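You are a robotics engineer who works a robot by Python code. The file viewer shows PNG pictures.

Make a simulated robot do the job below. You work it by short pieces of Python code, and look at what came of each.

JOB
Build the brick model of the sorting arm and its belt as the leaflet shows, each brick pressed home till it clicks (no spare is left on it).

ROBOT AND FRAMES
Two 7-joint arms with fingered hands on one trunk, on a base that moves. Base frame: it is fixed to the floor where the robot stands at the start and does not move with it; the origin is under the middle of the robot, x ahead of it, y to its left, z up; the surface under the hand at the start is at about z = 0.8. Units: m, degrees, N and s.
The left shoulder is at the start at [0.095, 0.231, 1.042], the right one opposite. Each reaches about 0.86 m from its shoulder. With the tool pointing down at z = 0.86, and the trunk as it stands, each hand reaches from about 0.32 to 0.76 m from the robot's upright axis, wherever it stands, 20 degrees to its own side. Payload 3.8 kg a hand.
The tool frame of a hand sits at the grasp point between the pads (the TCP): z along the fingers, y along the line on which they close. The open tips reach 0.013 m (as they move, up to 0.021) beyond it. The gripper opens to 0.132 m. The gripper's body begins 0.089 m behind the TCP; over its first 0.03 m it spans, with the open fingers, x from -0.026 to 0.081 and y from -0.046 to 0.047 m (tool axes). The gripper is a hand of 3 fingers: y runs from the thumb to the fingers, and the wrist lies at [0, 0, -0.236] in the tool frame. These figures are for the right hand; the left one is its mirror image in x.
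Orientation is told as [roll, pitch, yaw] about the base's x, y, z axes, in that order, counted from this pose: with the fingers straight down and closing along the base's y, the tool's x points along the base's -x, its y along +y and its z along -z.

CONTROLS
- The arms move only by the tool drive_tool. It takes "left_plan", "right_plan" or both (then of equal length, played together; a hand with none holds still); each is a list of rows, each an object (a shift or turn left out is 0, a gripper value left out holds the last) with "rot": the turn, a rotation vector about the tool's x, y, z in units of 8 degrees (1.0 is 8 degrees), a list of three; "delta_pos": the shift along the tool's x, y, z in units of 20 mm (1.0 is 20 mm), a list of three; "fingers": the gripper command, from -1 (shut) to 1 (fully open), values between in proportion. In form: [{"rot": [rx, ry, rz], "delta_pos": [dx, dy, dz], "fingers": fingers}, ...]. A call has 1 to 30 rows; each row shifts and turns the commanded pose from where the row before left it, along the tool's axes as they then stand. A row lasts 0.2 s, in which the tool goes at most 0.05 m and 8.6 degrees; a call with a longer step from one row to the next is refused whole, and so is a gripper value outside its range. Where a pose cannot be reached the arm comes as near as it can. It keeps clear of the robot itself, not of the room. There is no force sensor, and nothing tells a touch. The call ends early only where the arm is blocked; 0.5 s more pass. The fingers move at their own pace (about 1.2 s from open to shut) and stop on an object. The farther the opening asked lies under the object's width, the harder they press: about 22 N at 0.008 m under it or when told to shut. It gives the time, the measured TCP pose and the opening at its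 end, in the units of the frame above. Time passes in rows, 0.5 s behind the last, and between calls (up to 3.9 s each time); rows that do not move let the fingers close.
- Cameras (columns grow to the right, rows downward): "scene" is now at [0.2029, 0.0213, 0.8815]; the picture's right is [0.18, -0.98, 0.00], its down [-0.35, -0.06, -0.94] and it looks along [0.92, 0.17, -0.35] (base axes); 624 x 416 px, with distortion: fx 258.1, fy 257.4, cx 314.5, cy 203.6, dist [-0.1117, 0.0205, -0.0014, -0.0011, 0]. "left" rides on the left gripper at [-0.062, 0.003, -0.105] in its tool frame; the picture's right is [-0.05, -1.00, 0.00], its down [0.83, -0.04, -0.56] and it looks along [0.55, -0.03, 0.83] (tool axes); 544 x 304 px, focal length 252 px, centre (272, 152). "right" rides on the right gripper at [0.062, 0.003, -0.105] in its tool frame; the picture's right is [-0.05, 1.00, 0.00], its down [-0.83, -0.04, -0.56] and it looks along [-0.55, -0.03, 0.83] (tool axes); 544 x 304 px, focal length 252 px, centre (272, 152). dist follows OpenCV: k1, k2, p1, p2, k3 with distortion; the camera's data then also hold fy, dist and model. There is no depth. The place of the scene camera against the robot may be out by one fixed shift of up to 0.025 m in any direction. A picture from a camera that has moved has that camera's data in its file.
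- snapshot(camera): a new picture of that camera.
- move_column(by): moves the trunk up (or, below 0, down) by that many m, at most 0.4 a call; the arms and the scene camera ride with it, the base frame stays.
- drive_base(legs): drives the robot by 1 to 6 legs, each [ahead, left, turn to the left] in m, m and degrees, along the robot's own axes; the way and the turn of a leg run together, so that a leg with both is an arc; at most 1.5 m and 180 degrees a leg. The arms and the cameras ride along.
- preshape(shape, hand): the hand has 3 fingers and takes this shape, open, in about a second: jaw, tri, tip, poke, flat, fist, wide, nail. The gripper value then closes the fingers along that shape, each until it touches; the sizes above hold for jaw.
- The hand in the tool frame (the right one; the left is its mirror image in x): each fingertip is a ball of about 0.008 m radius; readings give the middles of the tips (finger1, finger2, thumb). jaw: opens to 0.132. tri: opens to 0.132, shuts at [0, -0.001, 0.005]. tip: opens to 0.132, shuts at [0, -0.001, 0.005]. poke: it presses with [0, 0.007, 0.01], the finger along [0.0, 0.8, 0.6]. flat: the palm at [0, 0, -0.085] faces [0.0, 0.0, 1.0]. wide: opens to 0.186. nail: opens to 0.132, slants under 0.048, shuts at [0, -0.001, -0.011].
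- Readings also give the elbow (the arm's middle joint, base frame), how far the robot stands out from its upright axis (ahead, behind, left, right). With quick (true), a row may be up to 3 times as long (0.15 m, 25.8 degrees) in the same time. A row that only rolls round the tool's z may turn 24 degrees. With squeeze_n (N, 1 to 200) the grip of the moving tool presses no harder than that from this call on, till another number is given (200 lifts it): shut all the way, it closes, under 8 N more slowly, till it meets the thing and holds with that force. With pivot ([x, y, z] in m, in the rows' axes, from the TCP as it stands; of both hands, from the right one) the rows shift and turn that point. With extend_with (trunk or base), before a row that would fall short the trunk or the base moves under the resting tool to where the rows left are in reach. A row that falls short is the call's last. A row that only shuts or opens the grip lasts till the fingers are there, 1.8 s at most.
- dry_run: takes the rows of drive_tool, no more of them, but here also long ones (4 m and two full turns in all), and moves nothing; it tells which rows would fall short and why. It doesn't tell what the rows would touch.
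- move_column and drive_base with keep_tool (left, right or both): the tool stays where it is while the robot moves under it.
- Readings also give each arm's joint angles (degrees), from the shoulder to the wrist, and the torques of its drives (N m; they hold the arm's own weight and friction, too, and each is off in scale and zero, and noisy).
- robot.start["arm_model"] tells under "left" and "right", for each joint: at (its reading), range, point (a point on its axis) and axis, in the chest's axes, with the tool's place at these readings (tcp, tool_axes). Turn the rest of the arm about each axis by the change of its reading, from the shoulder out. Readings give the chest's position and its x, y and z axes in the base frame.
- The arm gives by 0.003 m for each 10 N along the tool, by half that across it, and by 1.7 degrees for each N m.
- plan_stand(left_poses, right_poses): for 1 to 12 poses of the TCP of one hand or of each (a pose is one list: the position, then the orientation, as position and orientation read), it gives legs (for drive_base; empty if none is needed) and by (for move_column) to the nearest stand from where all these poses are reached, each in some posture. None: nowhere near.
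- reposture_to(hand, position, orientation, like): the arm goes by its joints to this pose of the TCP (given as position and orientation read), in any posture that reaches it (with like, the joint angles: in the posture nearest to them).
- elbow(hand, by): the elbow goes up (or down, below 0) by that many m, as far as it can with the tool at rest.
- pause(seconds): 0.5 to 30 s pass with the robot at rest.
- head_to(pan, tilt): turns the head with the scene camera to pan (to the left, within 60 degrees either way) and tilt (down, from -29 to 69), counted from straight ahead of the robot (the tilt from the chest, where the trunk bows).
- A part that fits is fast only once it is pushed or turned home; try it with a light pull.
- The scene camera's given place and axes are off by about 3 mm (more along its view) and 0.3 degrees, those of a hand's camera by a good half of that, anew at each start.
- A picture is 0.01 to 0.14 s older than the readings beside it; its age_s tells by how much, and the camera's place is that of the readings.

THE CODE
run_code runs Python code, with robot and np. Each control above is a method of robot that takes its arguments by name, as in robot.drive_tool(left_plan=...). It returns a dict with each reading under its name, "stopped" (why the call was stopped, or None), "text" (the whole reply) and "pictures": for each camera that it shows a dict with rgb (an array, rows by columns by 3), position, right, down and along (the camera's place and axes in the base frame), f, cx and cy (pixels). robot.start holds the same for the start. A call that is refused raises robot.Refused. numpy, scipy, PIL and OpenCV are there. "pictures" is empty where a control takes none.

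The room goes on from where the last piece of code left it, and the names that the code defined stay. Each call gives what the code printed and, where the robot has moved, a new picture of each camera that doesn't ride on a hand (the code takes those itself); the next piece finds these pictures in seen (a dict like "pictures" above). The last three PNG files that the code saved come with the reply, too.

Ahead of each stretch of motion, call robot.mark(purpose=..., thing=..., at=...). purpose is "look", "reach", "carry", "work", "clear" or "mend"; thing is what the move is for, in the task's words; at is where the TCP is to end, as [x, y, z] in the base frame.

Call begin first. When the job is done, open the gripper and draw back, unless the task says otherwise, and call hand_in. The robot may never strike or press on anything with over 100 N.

Request:
begin()

```text
The code runs in /workdir/runs/start0.
clock: 0.0
left_position: [0.4334, 0.2718, 1.0981]
left_orientation: [-0.1, 0.0, 0.0]
left_width: 0.1319
left_shape: jaw
left_fingertips: [[-0.0118, 0.0741, 0.0048], [0.0114, 0.0745, 0.0047], [0.0007, -0.0747, 0.0044]]
left_joint angles: [153.8, 85.4, -81.6, 98.5, -57.0, 115.2, -36.8]
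left_joint torques: [9.81, -3.38, 5.73, -0.94, -0.07, 0.1, 0.01]
left_elbow: [0.258, 0.4689, 1.1913]
right_position: [0.37, -0.0377, 1.0009]
right_orientation: [0.0, -0.1, 0.0]
right_width: 0.1319
right_shape: jaw
right_fingertips: [[0.012, 0.0738, 0.0049], [-0.0123, 0.0746, 0.0049], [-0.0004, -0.0748, 0.004]]
right_joint angles: [125.3, 44.4, -45.8, 112.9, 113.0, -115.2, 14.1]
right_joint torques: [13.16, 3.09, 6.11, -1.49, 0.02, 0.09, 0.05]
right_elbow: [0.4072, -0.3033, 1.1016]
trunk travel left (down, up): [-0.325, 0.157]
robot x, y, heading: [-0.0002, 0.0007, -0.1]
stands out: [0.522, 0.283, 0.536, 0.368]
chest position: [0.0505, -0.0012, 1.0248]
chest axes: [[0.8578, 0.0, -0.514], [0.0, 1.0, 0.0], [0.514, 0.0, 0.8578]]
head pan, tilt: [10.5, 20.6]
at 0 s; pictures: scene
```

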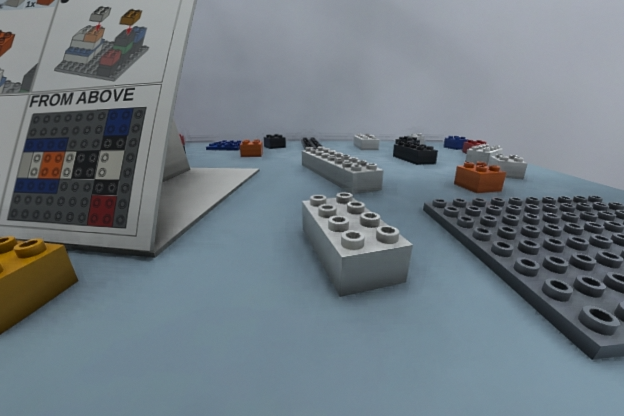

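```python
from PIL import Image
import json
print(robot.start.keys())
for k,v in robot.start.items():
    if k not in ('pictures','text'): print(k, v)
def save(p,name,scale=2):
    im=Image.fromarray(p['rgb']); im=im.resize((im.width*scale,im.height*scale),Image.LANCZOS); im.save(name)
P={}
for c in ['scene','left','right']:
    r=robot.snapshot(camera=c)
    p=r['pictures'][c]; P[c+'0']=p
    print({k:v for k,v in p.items() if k!='rgb'})
    save(p,c+'0.png')
```

```text
dict_keys(['stopped', 'text', 'clock', 'left_position', 'left_orientation', 'left_width', 'left_shape', 'left_fingertips', 'left_joint angles', 'left_joint torques', 'left_elbow', 'right_position', 'right_orientation', 'right_width', 'right_shape', 'right_fingertips', 'right_joint angles', 'right_joint torques', 'right_elbow', 'trunk travel left (down, up)', 'robot x, y, heading', 'stands out', 'chest position', 'chest axes', 'head pan, tilt', 'pictures', 'arm_model'])
stopped None
clock 0.0
left_position [0.4334, 0.2718, 1.0981]
left_orientation [-0.1, 0.0, 0.0]
left_width 0.1319
left_shape jaw
left_fingertips [[-0.0118, 0.0741, 0.0048], [0.0114, 0.0745, 0.0047], [0.0007, -0.0747, 0.0044]]
left_joint angles [153.8, 85.4, -81.6, 98.5, -57.0, 115.2, -36.8]
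left_joint torques [9.81, -3.38, 5.73, -0.94, -0.07, 0.1, 0.01]
left_elbow [0.258, 0.4689, 1.1913]
right_position [0.37, -0.0377, 1.0009]
right_orientation [0.0, -0.1, 0.0]
right_width 0.1319
right_shape jaw
right_fingertips [[0.012, 0.0738, 0.0049], [-0.0123, 0.0746, 0.0049], [-0.0004, -0.0748, 0.004]]
right_joint angles [125.3, 44.4, -45.8, 112.9, 113.0, -115.2, 14.1]
right_joint torques [13.16, 3.09, 6.11, -1.49, 0.02, 0.09, 0.05]
right_elbow [0.4072, -0.3033, 1.1016]
trunk travel left (down, up) [-0.325, 0.157]
robot x, y, heading [-0.0002, 0.0007, -0.1]
stands out [0.522, 0.283, 0.536, 0.368]
chest position [0.0505, -0.0012, 1.0248]
chest axes [[0.8578, 0.0, -0.514], [0.0, 1.0, 0.0], [0.514, 0.0, 0.8578]]
head pan, tilt [10.5, 20.6]
arm_model {'left': {'at': [153.82, 85.36, -81.62, 98.47, -56.98, 115.16, -36.82], 'range': [[-66.0, 170.0], [-23.0, 147.0], [-147.0, 147.0], [2.0, 144.0], [-164.0, 164.0], [-115.0, 115.0], [-172.0, 172.0]], 'point': [[0.02, 0.1739, 0.0], [0.029, 0.2315, 0.037], [0.0449, 0.3077, 0.0943], [0.09, 0.4674, 0.2501], [0.1195, 0.4189, 0.3321], [0.1696, 0.2725, 0.4625], [0.1979, 0.2725, 0.4153]], 'axis': [[0.0, -0.9553, -0.2955], [-0.8974, -0.1304, 0.4215], [-0.164, -0.7882, -0.5931], [0.9475, 0.0414, -0.317], [-0.2473, 0.7234, -0.6447], [0.6862, 0.6005, 0.4106], [-0.5141, 0.001, 0.8578]], 'slides': [False, False, False, False, False, False, False], 'tcp': [0.2911, 0.2723, 0.2598], 'tool_axes': [[-0.8578, -0.0015, -0.514], [-0.0008, 1.0, -0.0016], [0.5141, -0.001, -0.8578]]}, 'right': {'at': [125.25, 44.38, -45.76, 112.92, 113.05, -115.17, 14.06], 'range': [[-66.0, 170.0], [-23.0, 147.0], [-147.0, 147.0], [2.0, 144.0], [-164.0, 164.0], [-115.0, 115.0], [-172.0, 172.0]], 'point': [[0.02, -0.1739, 0.0], [0.0367, -0.2334, 0.0307], [0.1069, -0.261, 0.0912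], [0.2668, -0.3006, 0.2483], [0.2463, -0.2151, 0.2953], [0.1638, -0.0374, 0.346], [0.1922, -0.0374, 0.2989]], 'axis': [[0.0, -0.9553, 0.2955], [0.5771, -0.2413, -0.7802], [0.7264, -0.2848, 0.6255], [-0.6738, -0.4743, 0.5665], [-0.4076, 0.8782, 0.2505], [0.8309, 0.2429, 0.5006], [0.5161, -0.0004, -0.8565]], 'slides': [False, False, False, False, False, False, False], 'tcp': [0.2858, -0.0375, 0.1436], 'tool_axes': [[-0.8565, 0.0, -0.5161], [0.0003, 1.0, -0.0003], [0.5161, -0.0004, -0.8565]]}}
{'position': array([0.2029, 0.0213, 0.8815]), 'right': array([ 0.1829, -0.9831,  0.    ]), 'down': array([-0.3463, -0.0644, -0.9359]), 'along': array([ 0.9201,  0.1712, -0.3522]), 'f': 258.1, 'cx': 314.5, 'cy': 203.6, 'fy': 257.4, 'dist': array([-0.1117,  0.0205, -0.0014, -0.0011,  0.    ]), 'model': 'radial', 'age_s': 0.038}
{'position': array([0.4969, 0.2762, 1.2024]), 'right': array([ 0.0541, -0.9986,  0.0019]), 'down': array([-0.8303, -0.0439,  0.5555]), 'along': array([-0.5547, -0.0316, -0.8315]), 'f': 252.0, 'cx': 272.0, 'cy': 152.0, 'age_s': 0.038}
{'position': array([ 0.3083, -0.034 ,  1.1071]), 'right': array([ 0.0535,  0.9985, -0.0013]), 'down': array([ 0.8295, -0.0437,  0.5568]), 'along': array([ 0.5559, -0.0309, -0.8307]), 'f': 252.0, 'cx': 272.0, 'cy': 152.0, 'age_s': 0.037}
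at 0 s; pictures: scene0.png, left0.png, right0.png
```

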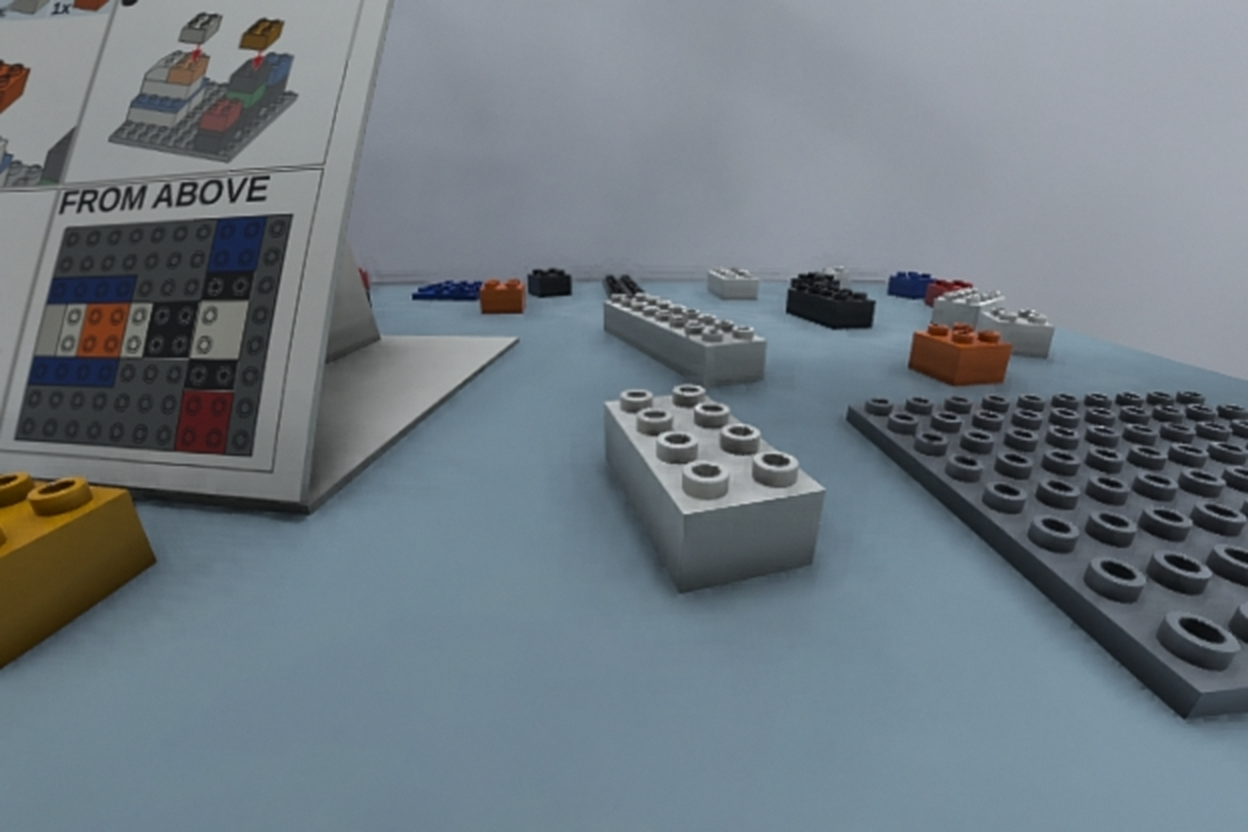

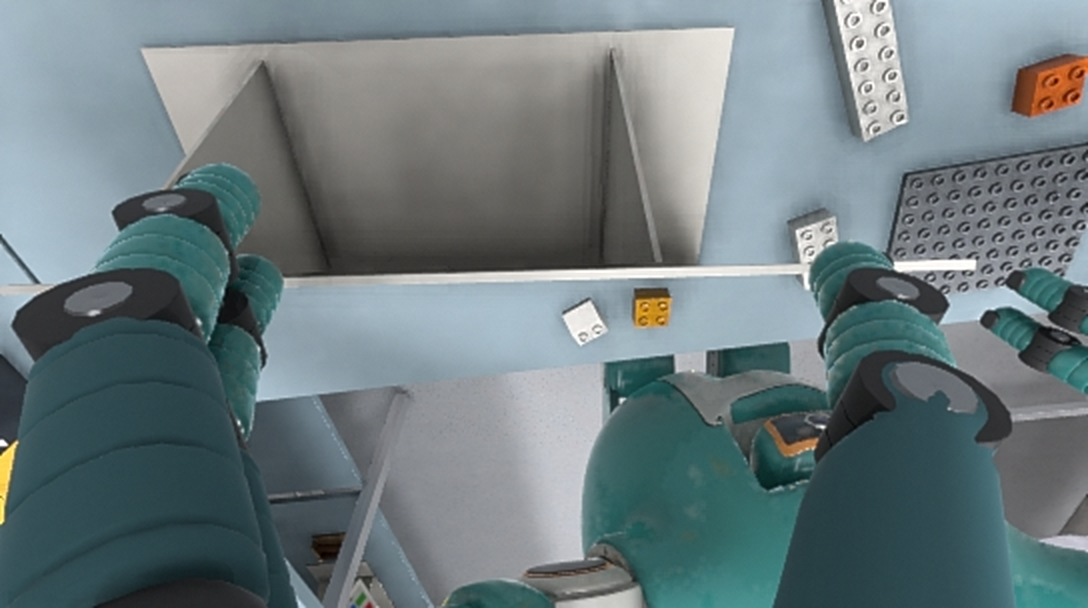

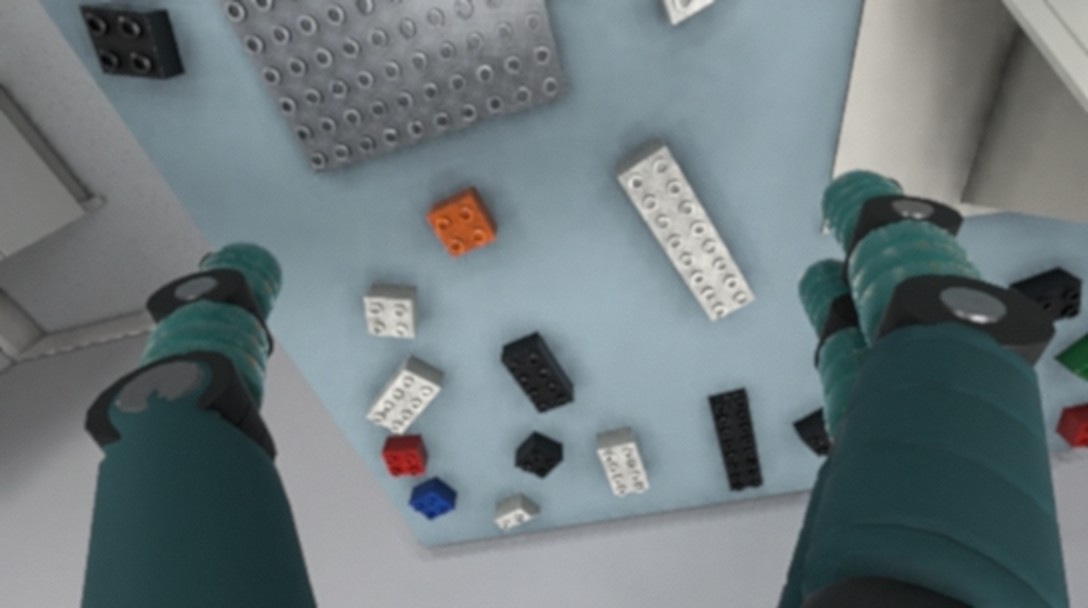

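```python
robot.mark(purpose="look", thing="leaflet", at=[0.37,-0.038,1.0])
r=robot.head_to(pan=48, tilt=-8)
print(r['text'])
p=robot.snapshot(camera='scene')['pictures']['scene']; P['leaf1']=p
save(p,'leaf1.png',3)
```

```text
clock: 1.3
left_position: [0.4334, 0.2718, 1.0981]
left_orientation: [-0.1, 0.0, 0.0]
left_width: 0.1319
left_shape: jaw
left_fingertips: [[-0.0118, 0.0741, 0.0048], [0.0114, 0.0745, 0.0047], [0.0007, -0.0747, 0.0044]]
left_joint angles: [153.8, 85.4, -81.6, 98.5, -57.0, 115.2, -36.8]
left_joint torques: [9.95, -3.4, 5.76, -1.21, -0.1, 0.1, 0.01]
left_elbow: [0.258, 0.4689, 1.1913]
right_position: [0.37, -0.0377, 1.0009]
right_orientation: [0.0, -0.1, 0.0]
right_width: 0.1319
right_shape: jaw
right_fingertips: [[0.012, 0.0738, 0.0049], [-0.0123, 0.0746, 0.0049], [-0.0004, -0.0748, 0.004]]
right_joint angles: [125.2, 44.4, -45.8, 112.9, 113.0, -115.2, 14.1]
right_joint torques: [13.22, 3.21, 6.02, -1.49, 0.01, 0.05, 0.06]
right_elbow: [0.4072, -0.3033, 1.1016]
trunk travel left (down, up): [-0.325, 0.157]
robot x, y, heading: [-0.0002, 0.0007, -0.1]
stands out: [0.522, 0.283, 0.536, 0.368]
chest position: [0.0505, -0.0012, 1.0248]
chest axes: [[0.8578, 0.0, -0.5141], [0.0, 1.0, 0.0], [0.5141, 0.0, 0.8578]]
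head pan, tilt: [34.4, -0.1]
cut short: leg 1
at 1 s; pictures: scene, leaf1.png
```

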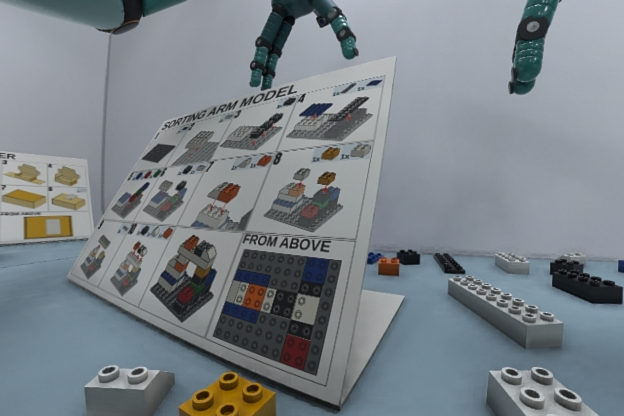

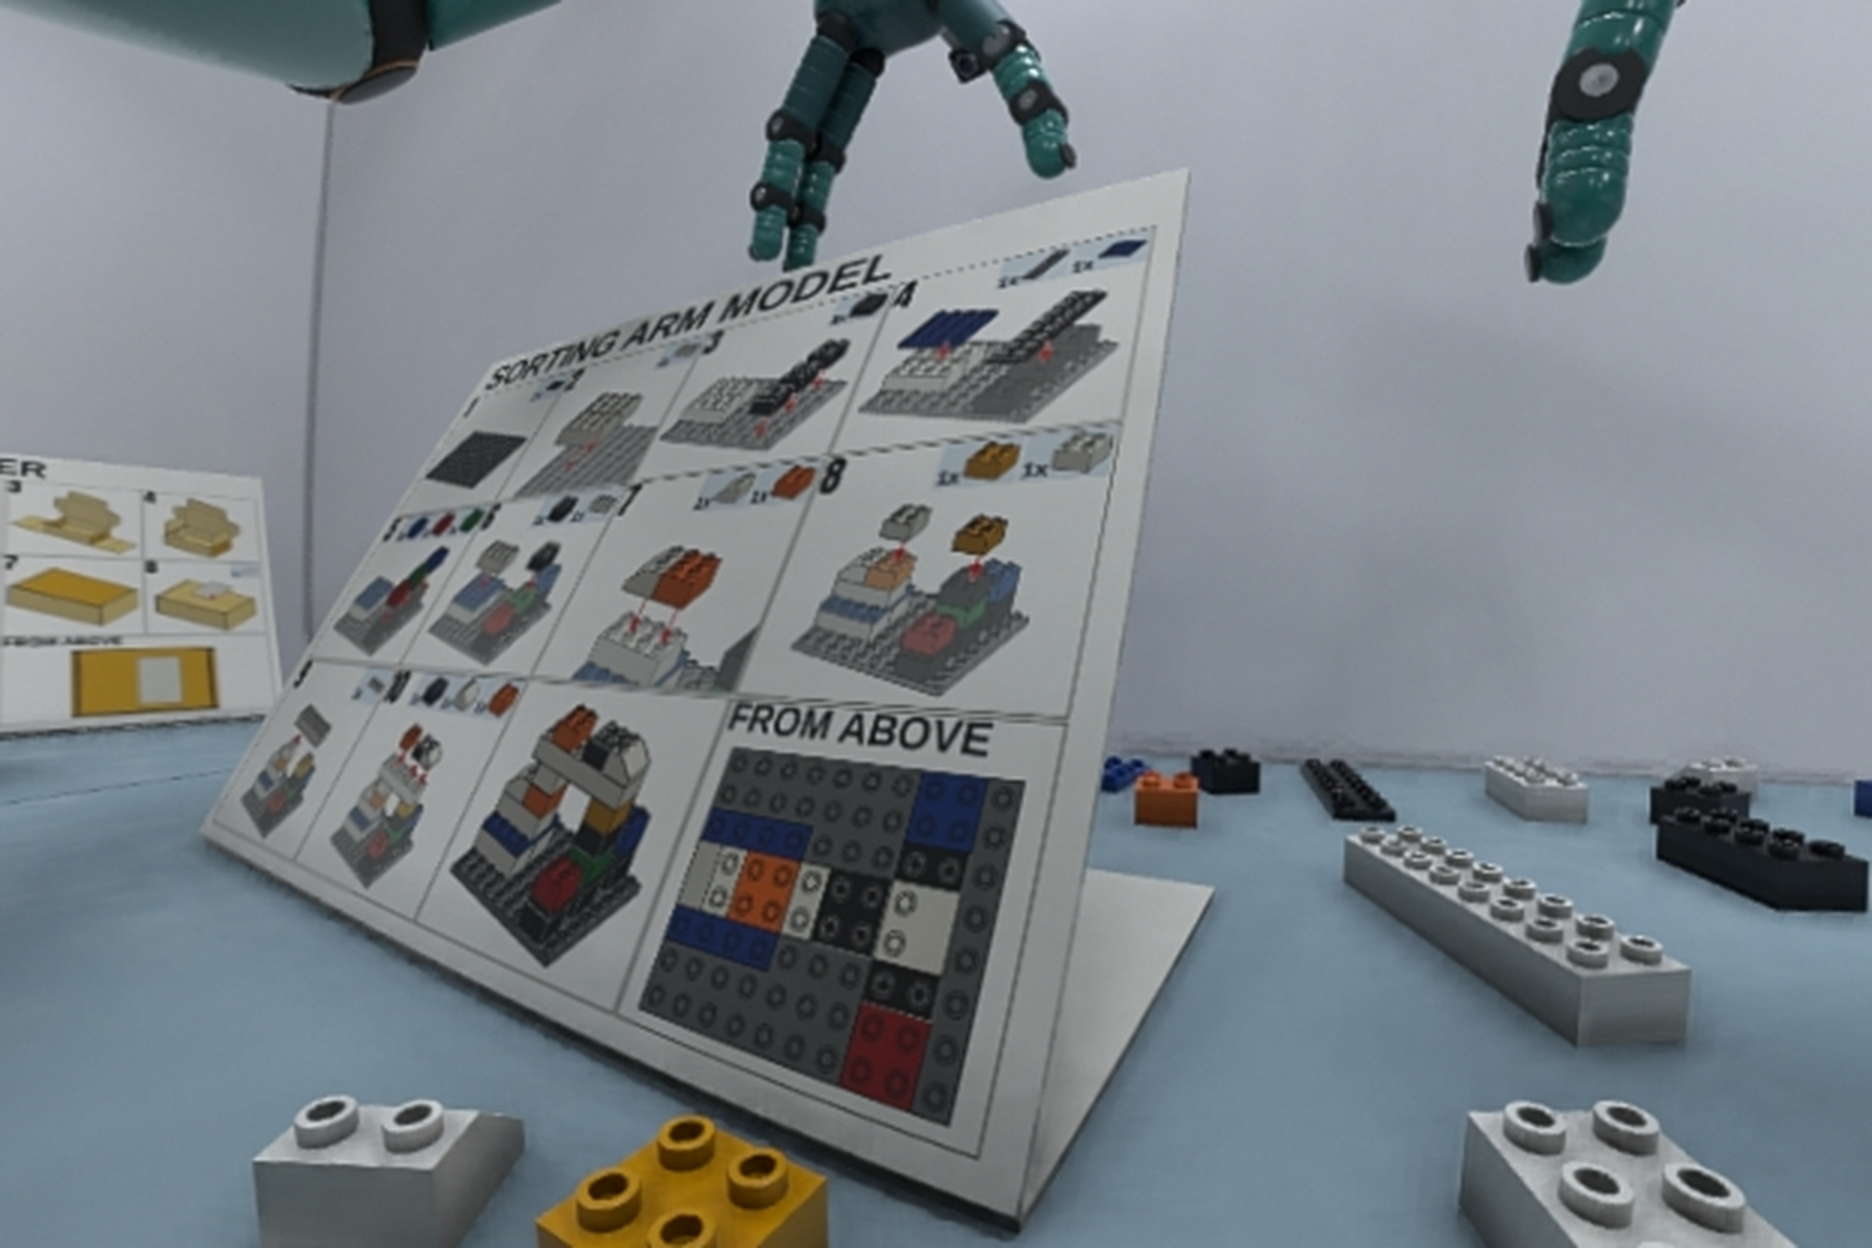

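```python
import cv2
from scipy.spatial.transform import Rotation as Rot
from scipy.optimize import least_squares
from PIL import ImageDraw
def camR(p): return np.array([p['right'],p['down'],p['along']],float)
def camK(p): return np.array([[p['f'],0,p['cx']],[0,p.get('fy',p['f']),p['cy']],[0,0,1.]])
def proj(p,X):
    X=np.atleast_2d(np.asarray(X,float)); c=(X-np.asarray(p['position']))@camR(p).T
    x=c[:,0]/c[:,2]; y=c[:,1]/c[:,2]
    if 'dist' in p:
        k1,k2,p1,p2,k3=p['dist']; r2=x*x+y*y; g=1+k1*r2+k2*r2*r2+k3*r2**3
        x,y=x*g+2*p1*x*y+p2*(r2+2*x*x), y*g+p1*(r2+2*y*y)+2*p2*x*y
    uv=np.stack([p['f']*x+p['cx'],p.get('fy',p['f'])*y+p['cy']],1)
    uv[c[:,2]<=0.001]=-1e4
    return uv
def ray(p,uv):
    uv=np.atleast_2d(np.asarray(uv,float))
    if 'dist' in p:
        n=cv2.undistortPointsIter(uv.reshape(-1,1,2),camK(p),np.asarray(p['dist']),None,None,(cv2.TERM_CRITERIA_COUNT|cv2.TERM_CRITERIA_EPS,50,1e-9)).reshape(-1,2)
    else: n=(uv-[p['cx'],p['cy']])/p['f']
    d=np.c_[n,np.ones(len(n))]@camR(p)
    return d/np.linalg.norm(d,axis=1,keepdims=True)
def onz(p,uv,z):
    d=ray(p,uv); o=np.asarray(p['position']); t=(z-o[2])/d[:,2]
    return o+d*t[:,None]
def tri(obs):
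    A=np.zeros((3,3)); b=np.zeros(3)
    for p,uv in obs:
        d=ray(p,uv)[0]; M=np.eye(3)-np.outer(d,d); A+=M; b+=M@np.asarray(p['position'])
    X=np.linalg.solve(A,b)
    return X,[np.round(proj(p,X)[0]-uv,1) for p,uv in obs]
def planeview(p,o,ex,ey,w,h,res):
    u,v=np.meshgrid(np.arange(int(w/res))*res,np.arange(int(h/res))*res)
    X=np.asarray(o)+u[...,None]*np.asarray(ex)+v[...,None]*np.asarray(ey)
    uv=proj(p,X.reshape(-1,3)).reshape(u.shape+(2,)).astype(np.float32)
    return cv2.remap(p['rgb'],uv[...,0],uv[...,1],cv2.INTER_CUBIC)
def topview(p,z,x0,x1,y0,y1,res=0.0005,grid=0.05):
    im=planeview(p,[x1,y1,z],[0,-1,0],[-1,0,0],y1-y0,x1-x0,res)
    im=Image.fromarray(im); d=ImageDraw.Draw(im)
    if grid:
        for x in np.arange(np.ceil(x0/grid)*grid,x1,grid):
            v=(x1-x)/res; d.line([(0,v),(8,v)],fill=(255,255,0)); d.text((10,v-5),'%.2f'%x,fill=(255,255,0))
            for y in np.arange(np.ceil(y0/grid)*grid,y1,grid):
                u=(y1-y)/res; d.line([(u-3,v),(u+3,v)],fill=(255,255,0)); d.line([(u,v-3),(u,v+3)],fill=(255,255,0))
        for y in np.arange(np.ceil(y0/grid)*grid,y1,grid):
            u=(y1-y)/res; d.text((u-12,2),'%.2f'%y,fill=(255,255,0))
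    return im
p=P['leaf1']; print({k:v for k,v in p.items() if k!='rgb'})
cs=np.array([[495,362],[1189,168],[1020,1222],[201,832]])/3-1/3
print(onz(p,cs[2:],0.803))
topview(P['right0'],0.8,0.2,0.95,-0.35,0.4,0.0006).save('tr.png')
topview(P['left0'],0.8,0.1,0.6,-0.2,0.65,0.0006).save('tl.png')
```

```text
{'position': array([0.1833, 0.0649, 0.9238]), 'right': array([ 0.5648, -0.8252,  0.    ]), 'down': array([ 1.2e-03,  8.0e-04, -1.0e+00]), 'along': array([0.8252, 0.5648, 0.0015]), 'f': 258.1, 'cx': 314.5, 'cy': 203.6, 'fy': 257.4, 'dist': array([-0.1117,  0.0205, -0.0014, -0.0011,  0.    ]), 'model': 'radial', 'age_s': 0.051}
[[0.30877893 0.1325583  0.803     ]
 [0.26628897 0.61318828 0.803     ]]
at 1 s; pictures: tr.png, tl.png
```

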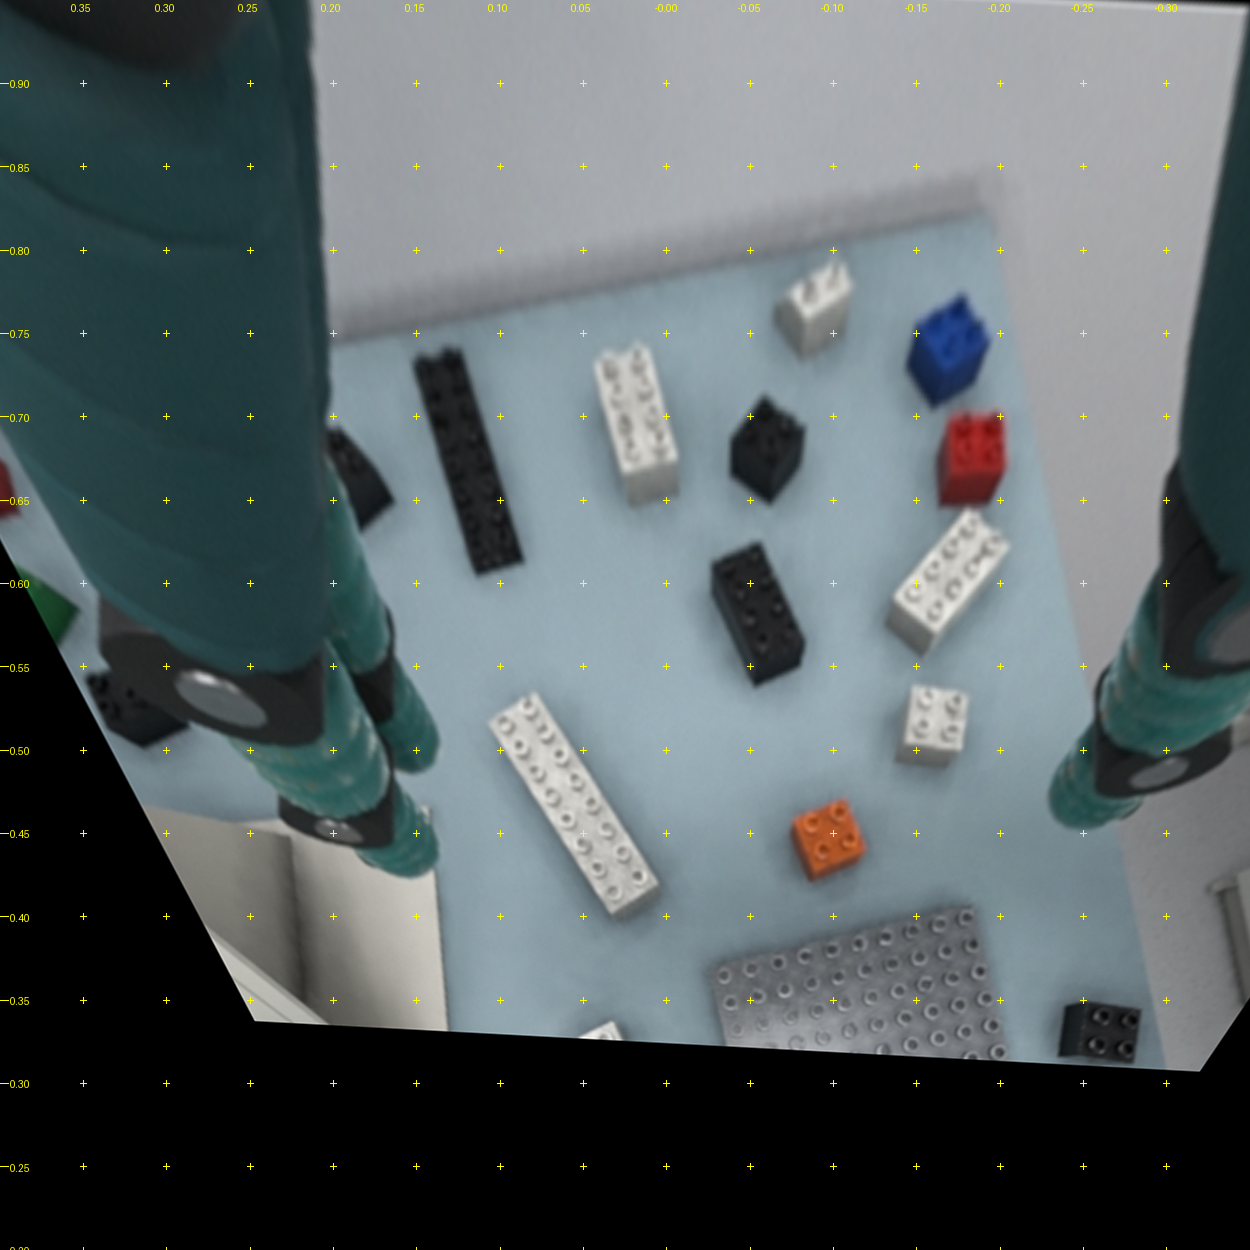

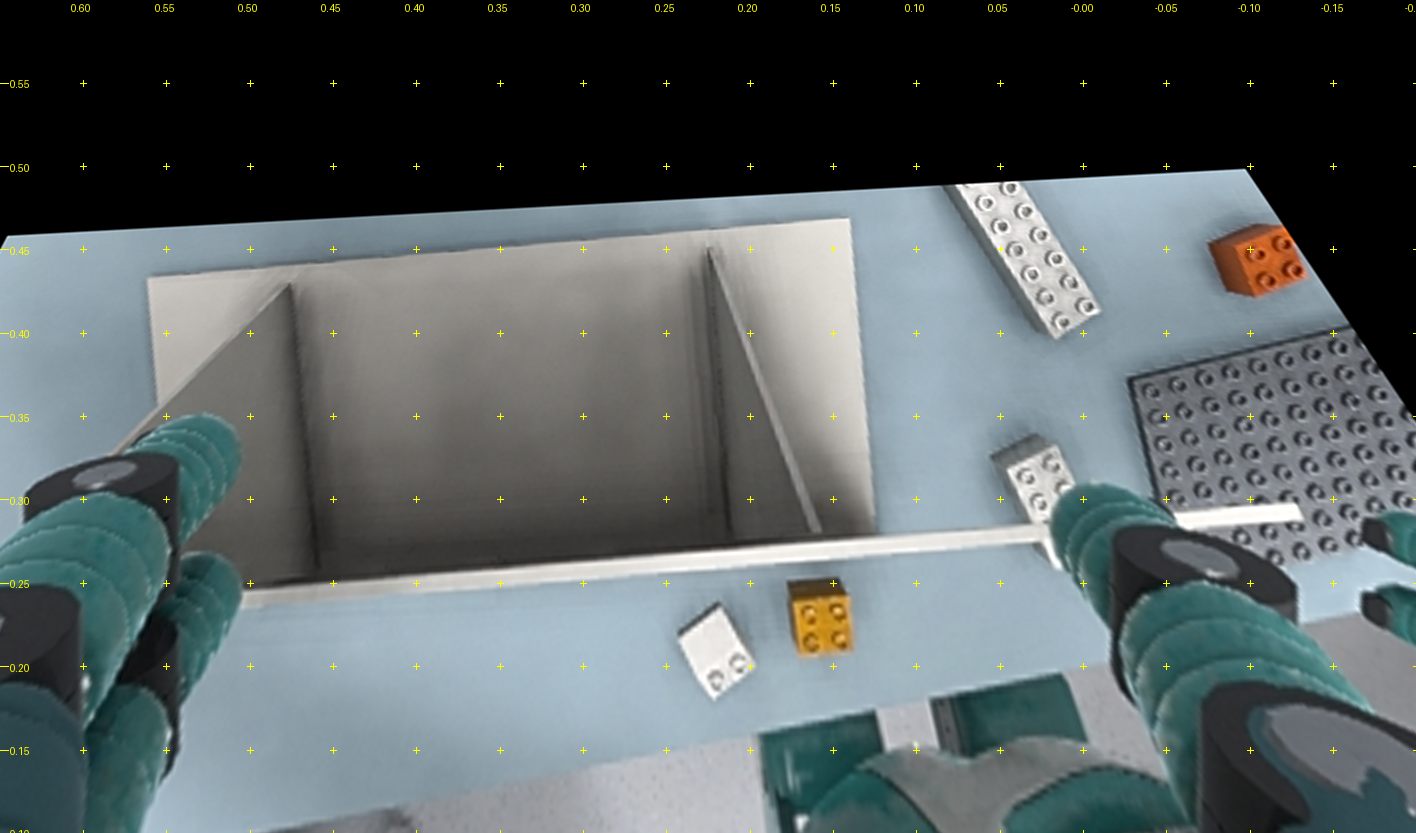

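```python
p=P['leaf1']
n=ray(p,cs)@camR(p).T; n=n[:,:2]/n[:,2:]
W,H=2100,1485
Hm=cv2.getPerspectiveTransform(np.float32([[0,0],[W,0],[W,H],[0,H]]),np.float32(n))
u,v=np.meshgrid(np.arange(W),np.arange(H))
q=np.stack([u,v,np.ones_like(u)],-1).reshape(-1,3)@Hm.T; q=q/q[:,2:]
uv=proj(p,q@camR(p)+p['position']).reshape(H,W,2).astype(np.float32)
im=cv2.remap(p['rgb'],uv[...,0],uv[...,1],cv2.INTER_CUBIC)
Image.fromarray(np.clip(im*1.4,0,255).astype(np.uint8)).save('leafr.png')
```

```text
at 1 s; pictures: none, as the robot has not moved
```

View /workdir/runs/start0/leafr.png

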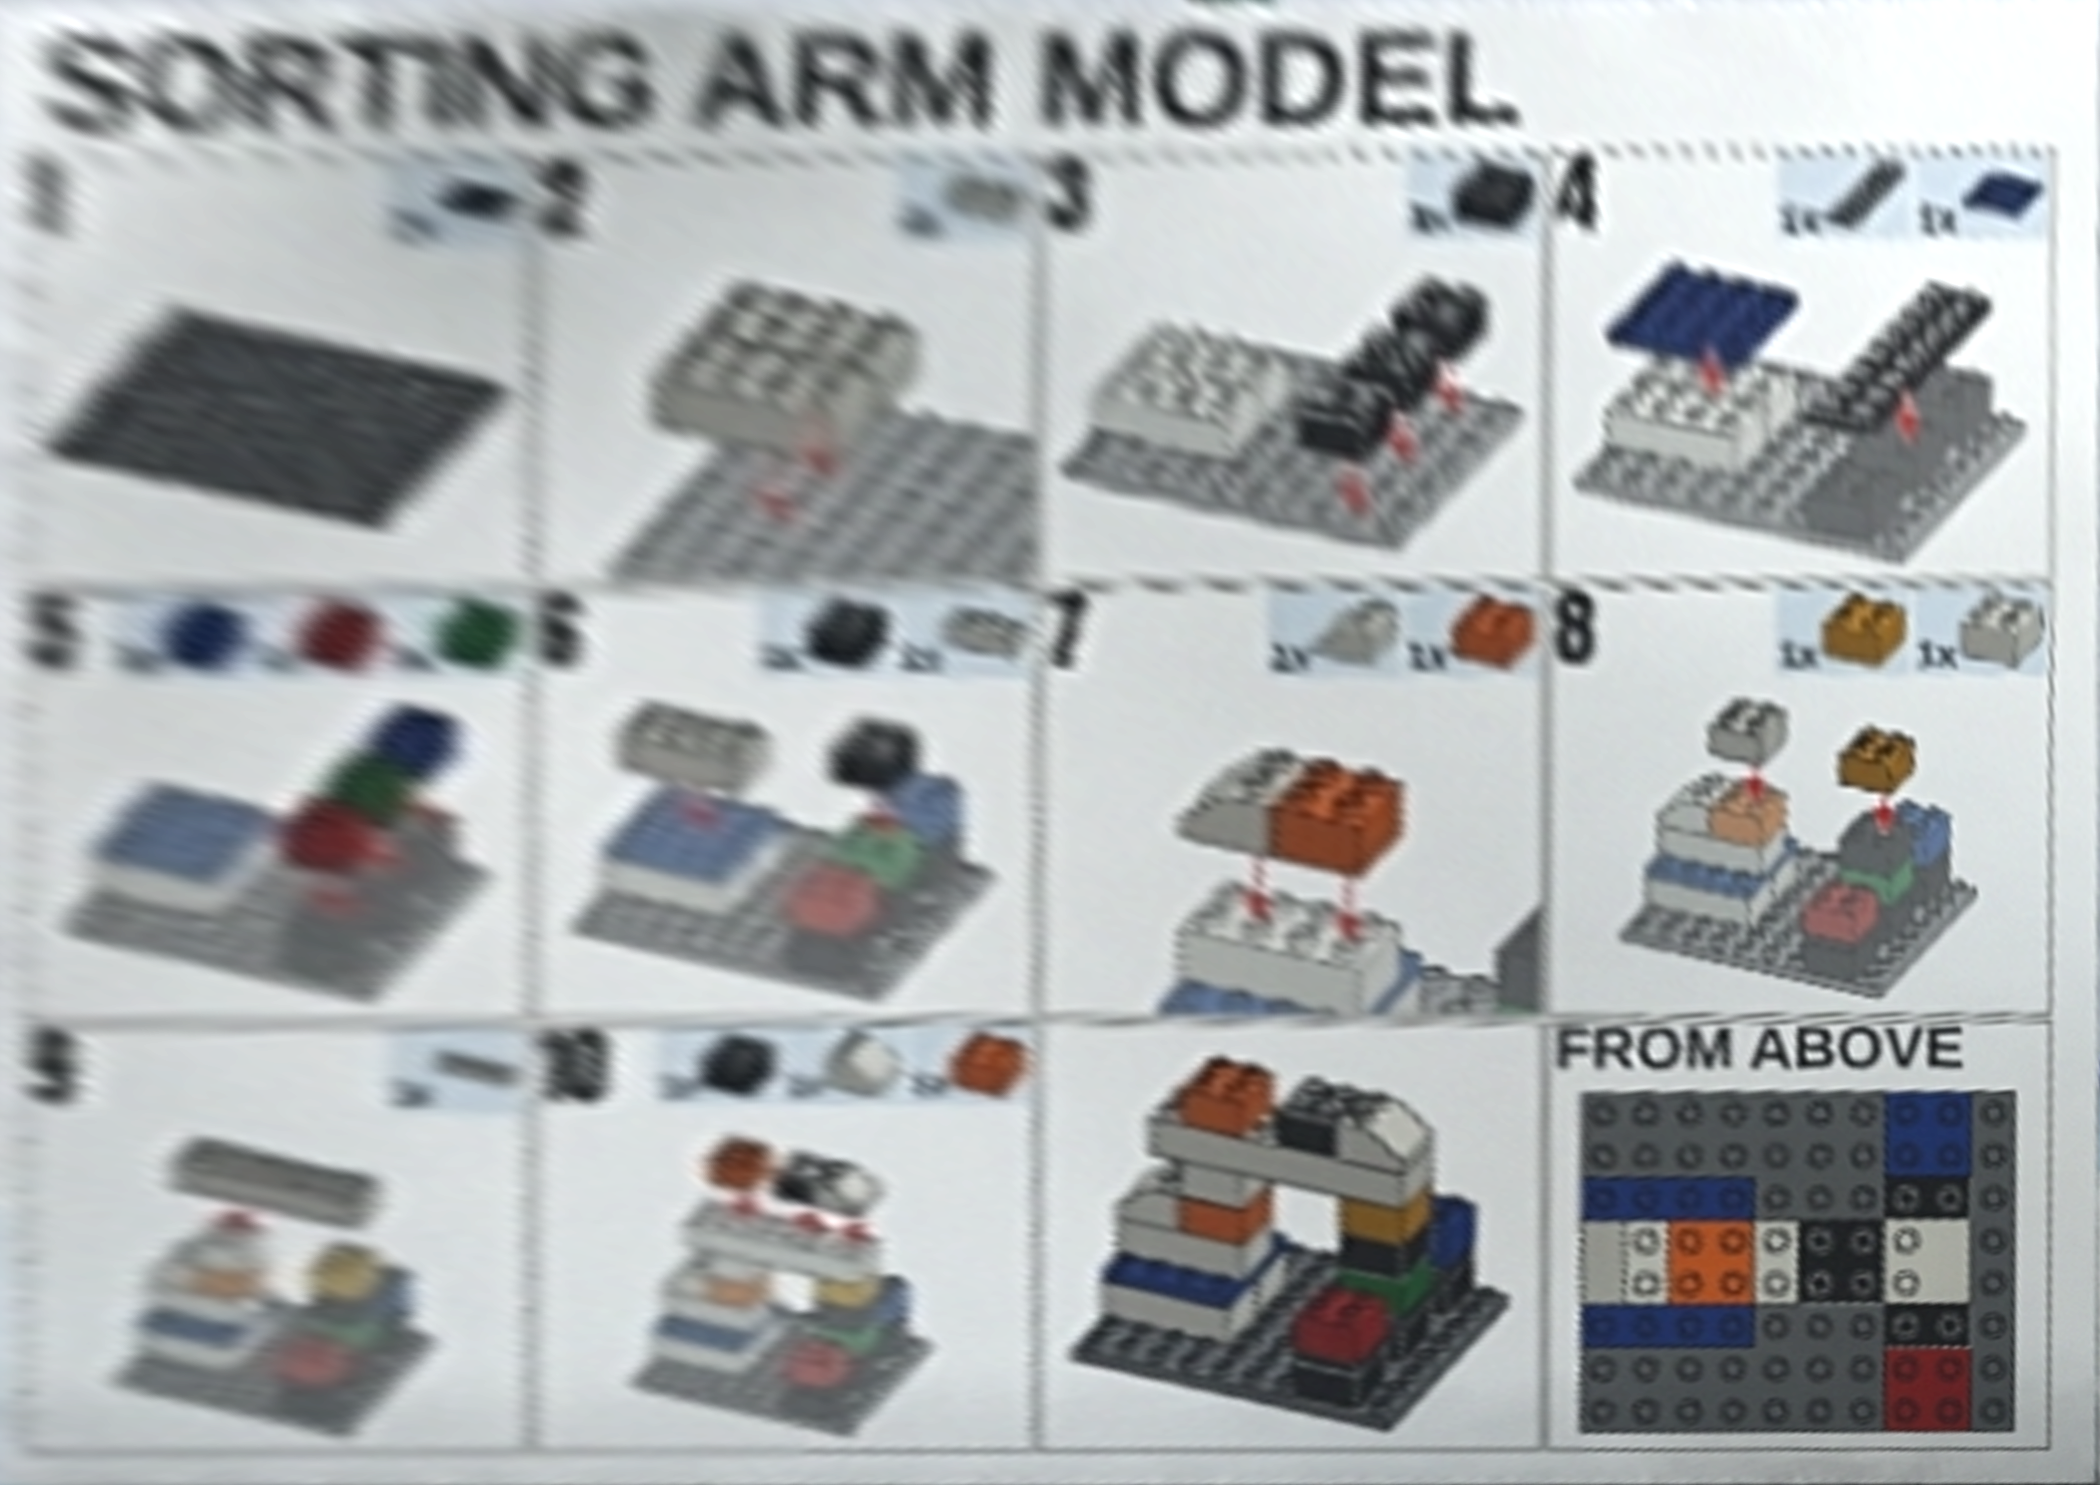

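```python
def crop(p,u0,v0,u1,v1,s=6,name=None,gain=1.0,gamma=1.0,ticks=10,pts=None):
    a=p['rgb'][v0:v1,u0:u1].astype(float)/255
    a=(np.clip(a*gain,0,1)**gamma*255).astype(np.uint8)
    im=Image.fromarray(a).resize(((u1-u0)*s,(v1-v0)*s),Image.BICUBIC); d=ImageDraw.Draw(im)
    if ticks:
        for u in range(-(-u0//ticks)*ticks,u1,ticks):
            x=(u-u0+.5)*s; d.line([(x,0),(x,6)],fill=(255,255,0)); d.text((x-8,7),str(u),fill=(255,255,0))
        for v in range(-(-v0//ticks)*ticks,v1,ticks):
            y=(v-v0+.5)*s; d.line([(0,y),(6,y)],fill=(255,255,0)); d.text((8,y-5),str(v),fill=(255,255,0))
    if pts is not None:
        for u,v in pts:
            x=(u-u0+.5)*s; y=(v-v0+.5)*s; d.ellipse([x-1.5,y-1.5,x+1.5,y+1.5],fill=(255,0,0))
    if name: im.save(name)
    return im
crop(P['scene0'],290,180,624,370,5,'c1.png',1.3)
crop(P['scene0'],170,120,544,200,5,'c2.png',1.3,0.8)
crop(P['leaf1'],70,250,624,416,3,'c3.png',1.3,0.8,20)
import os; print(os.cpu_count())
try:
    import numba; print('numba')
except Exception as e: print(e)
```

```text
2
No module named 'numba'
at 1 s; pictures: c1.png, c2.png, c3.png
```

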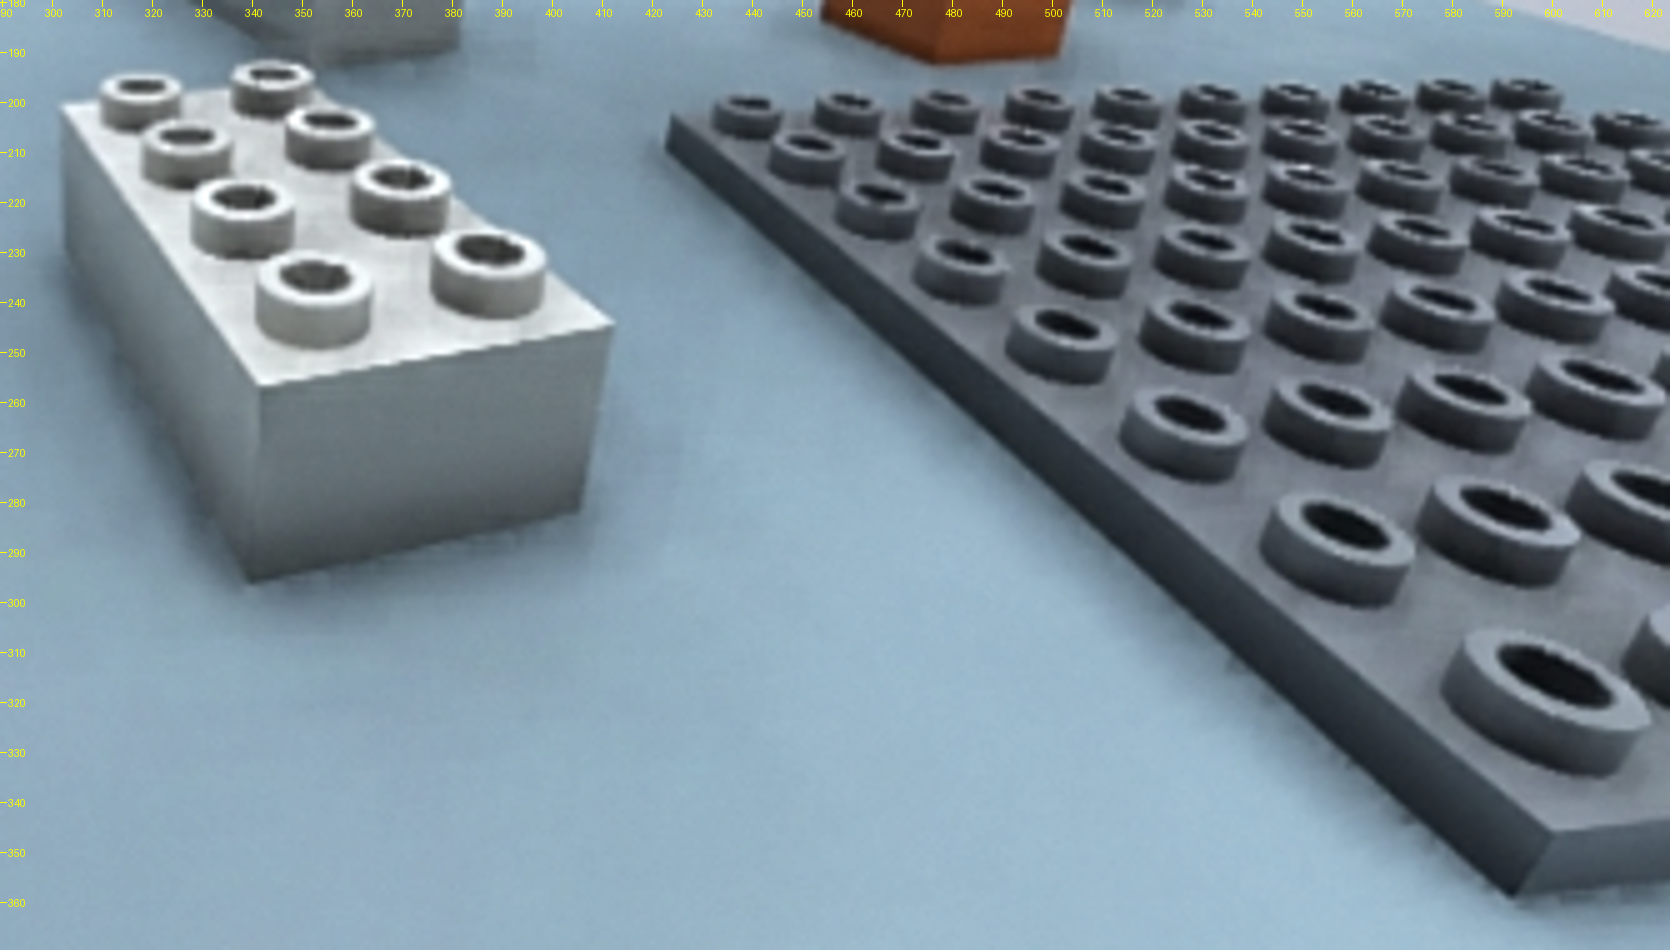

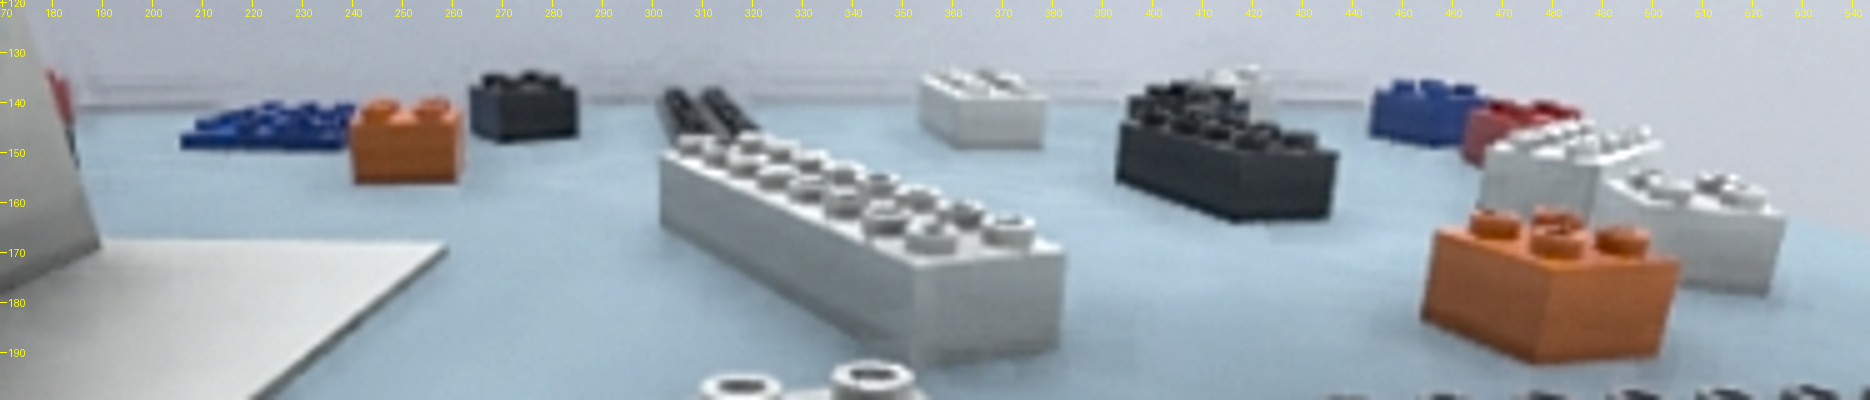

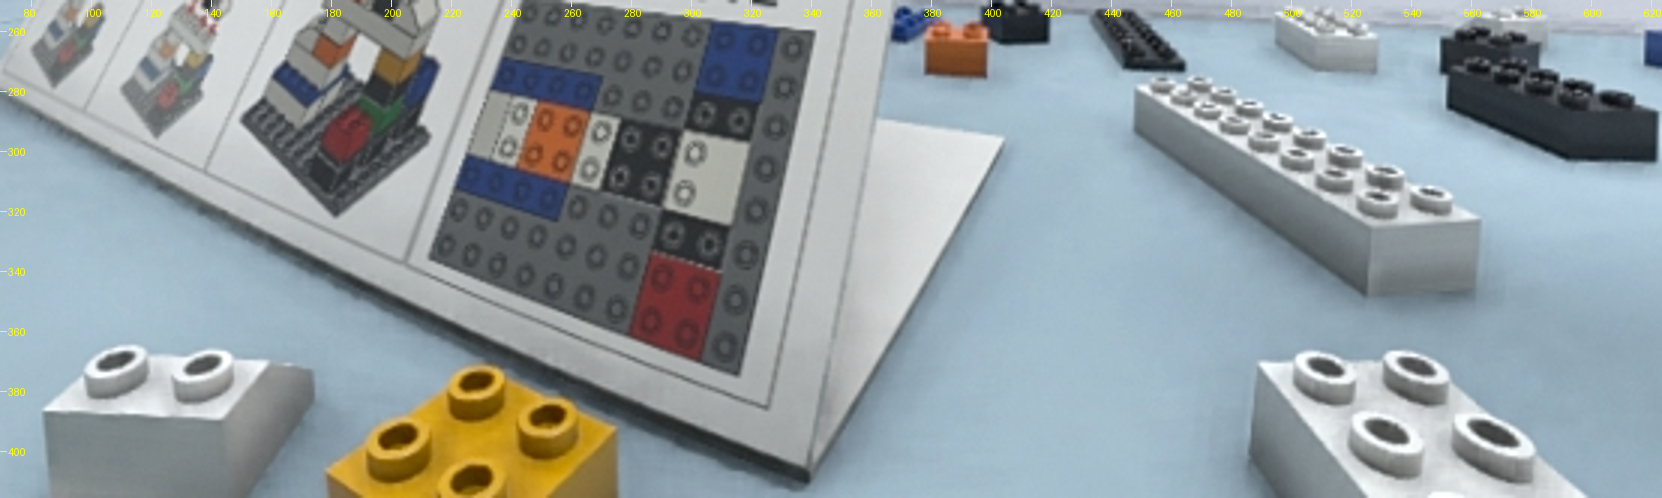

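```python
def c1(x,y): return [290+x/5-.5,180+y/5-.5]
def Rz(a): 
    a=np.radians(a); return np.array([[np.cos(a),-np.sin(a),0],[np.sin(a),np.cos(a),0],[0,0,1]])
PIT=0.016
def res(q):
    bx,by,ba,px,py,pa,zt,h,hp,sh,g=q
    s=P['scene0']; out=[]
    L=2*PIT-g; Wd=PIT-g
    pts=[([-L,Wd,h],(260,385)),([-L,-Wd,h],(614,323)),([L,Wd,h],(61,105)),([-L,Wd,0],(250,583)),([-L,-Wd,0],(581,511)),([L,Wd,0],(66,250))]
    for i,(a,b) in enumerate([((314,275),(488,249)),((242,198),(400,178)),((186,135),(329,121)),((140,86),(272,75))]):
        pts+=[([(i-1.5)*PIT,PIT/2,h+sh],a),([(i-1.5)*PIT,-PIT/2,h+sh],b)]
    for X,uv in pts: out+=list(proj(s,Rz(ba)@X+[bx,by,zt])[0]-c1(*uv))
    pts=[([-4*PIT+g,5*PIT-g,hp],(1553,831)),([-4*PIT+g,5*PIT-g,0],(1516,897)),([4*PIT-g,5*PIT-g,hp],(673,113)),([4*PIT-g,5*PIT-g,0],(667,151))]
    for i,a in enumerate([(1555,675),(1344,524),(1188,413),(1064,325),(963,254),(879,196),(807,146),(748,104)]): pts.append(([(i-3.5)*PIT,4.5*PIT,hp+sh],a))
    for i,a in enumerate([(849,101),(946,99),(1039,98),(1129,96),(1214,95),(1295,93),(1374,92),(1451,91),(1526,89)]): pts.append(([3.5*PIT,(3.5-i)*PIT,hp+sh],a))
    for X,uv in pts: out+=list(proj(s,Rz(pa)@X+[px,py,zt])[0]-c1(*uv))
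    return np.array(out)
f=least_squares(res,[0.3,0.025,20,0.32,-0.12,12,0.8,0.019,0.006,0.004,0.0001],x_scale=[.001,.001,1,.001,.001,1,.001,.001,.001,.001,.001])
print(np.round(f.x,5),np.std(f.fun))
crop(P['right0'],90,0,400,170,6,'c1.png',1.1)
crop(P['left0'],370,0,544,170,7,'c2.png',1.1)
```

```text
[ 3.207400e-01  2.680000e-02  2.669791e+01  3.469200e-01 -1.184200e-01
  1.405837e+01  8.107100e-01  1.883000e-02  5.800000e-03  4.250000e-03
  4.400000e-04] 0.2606727696841545
at 1 s; pictures: c1.png, c2.png
```

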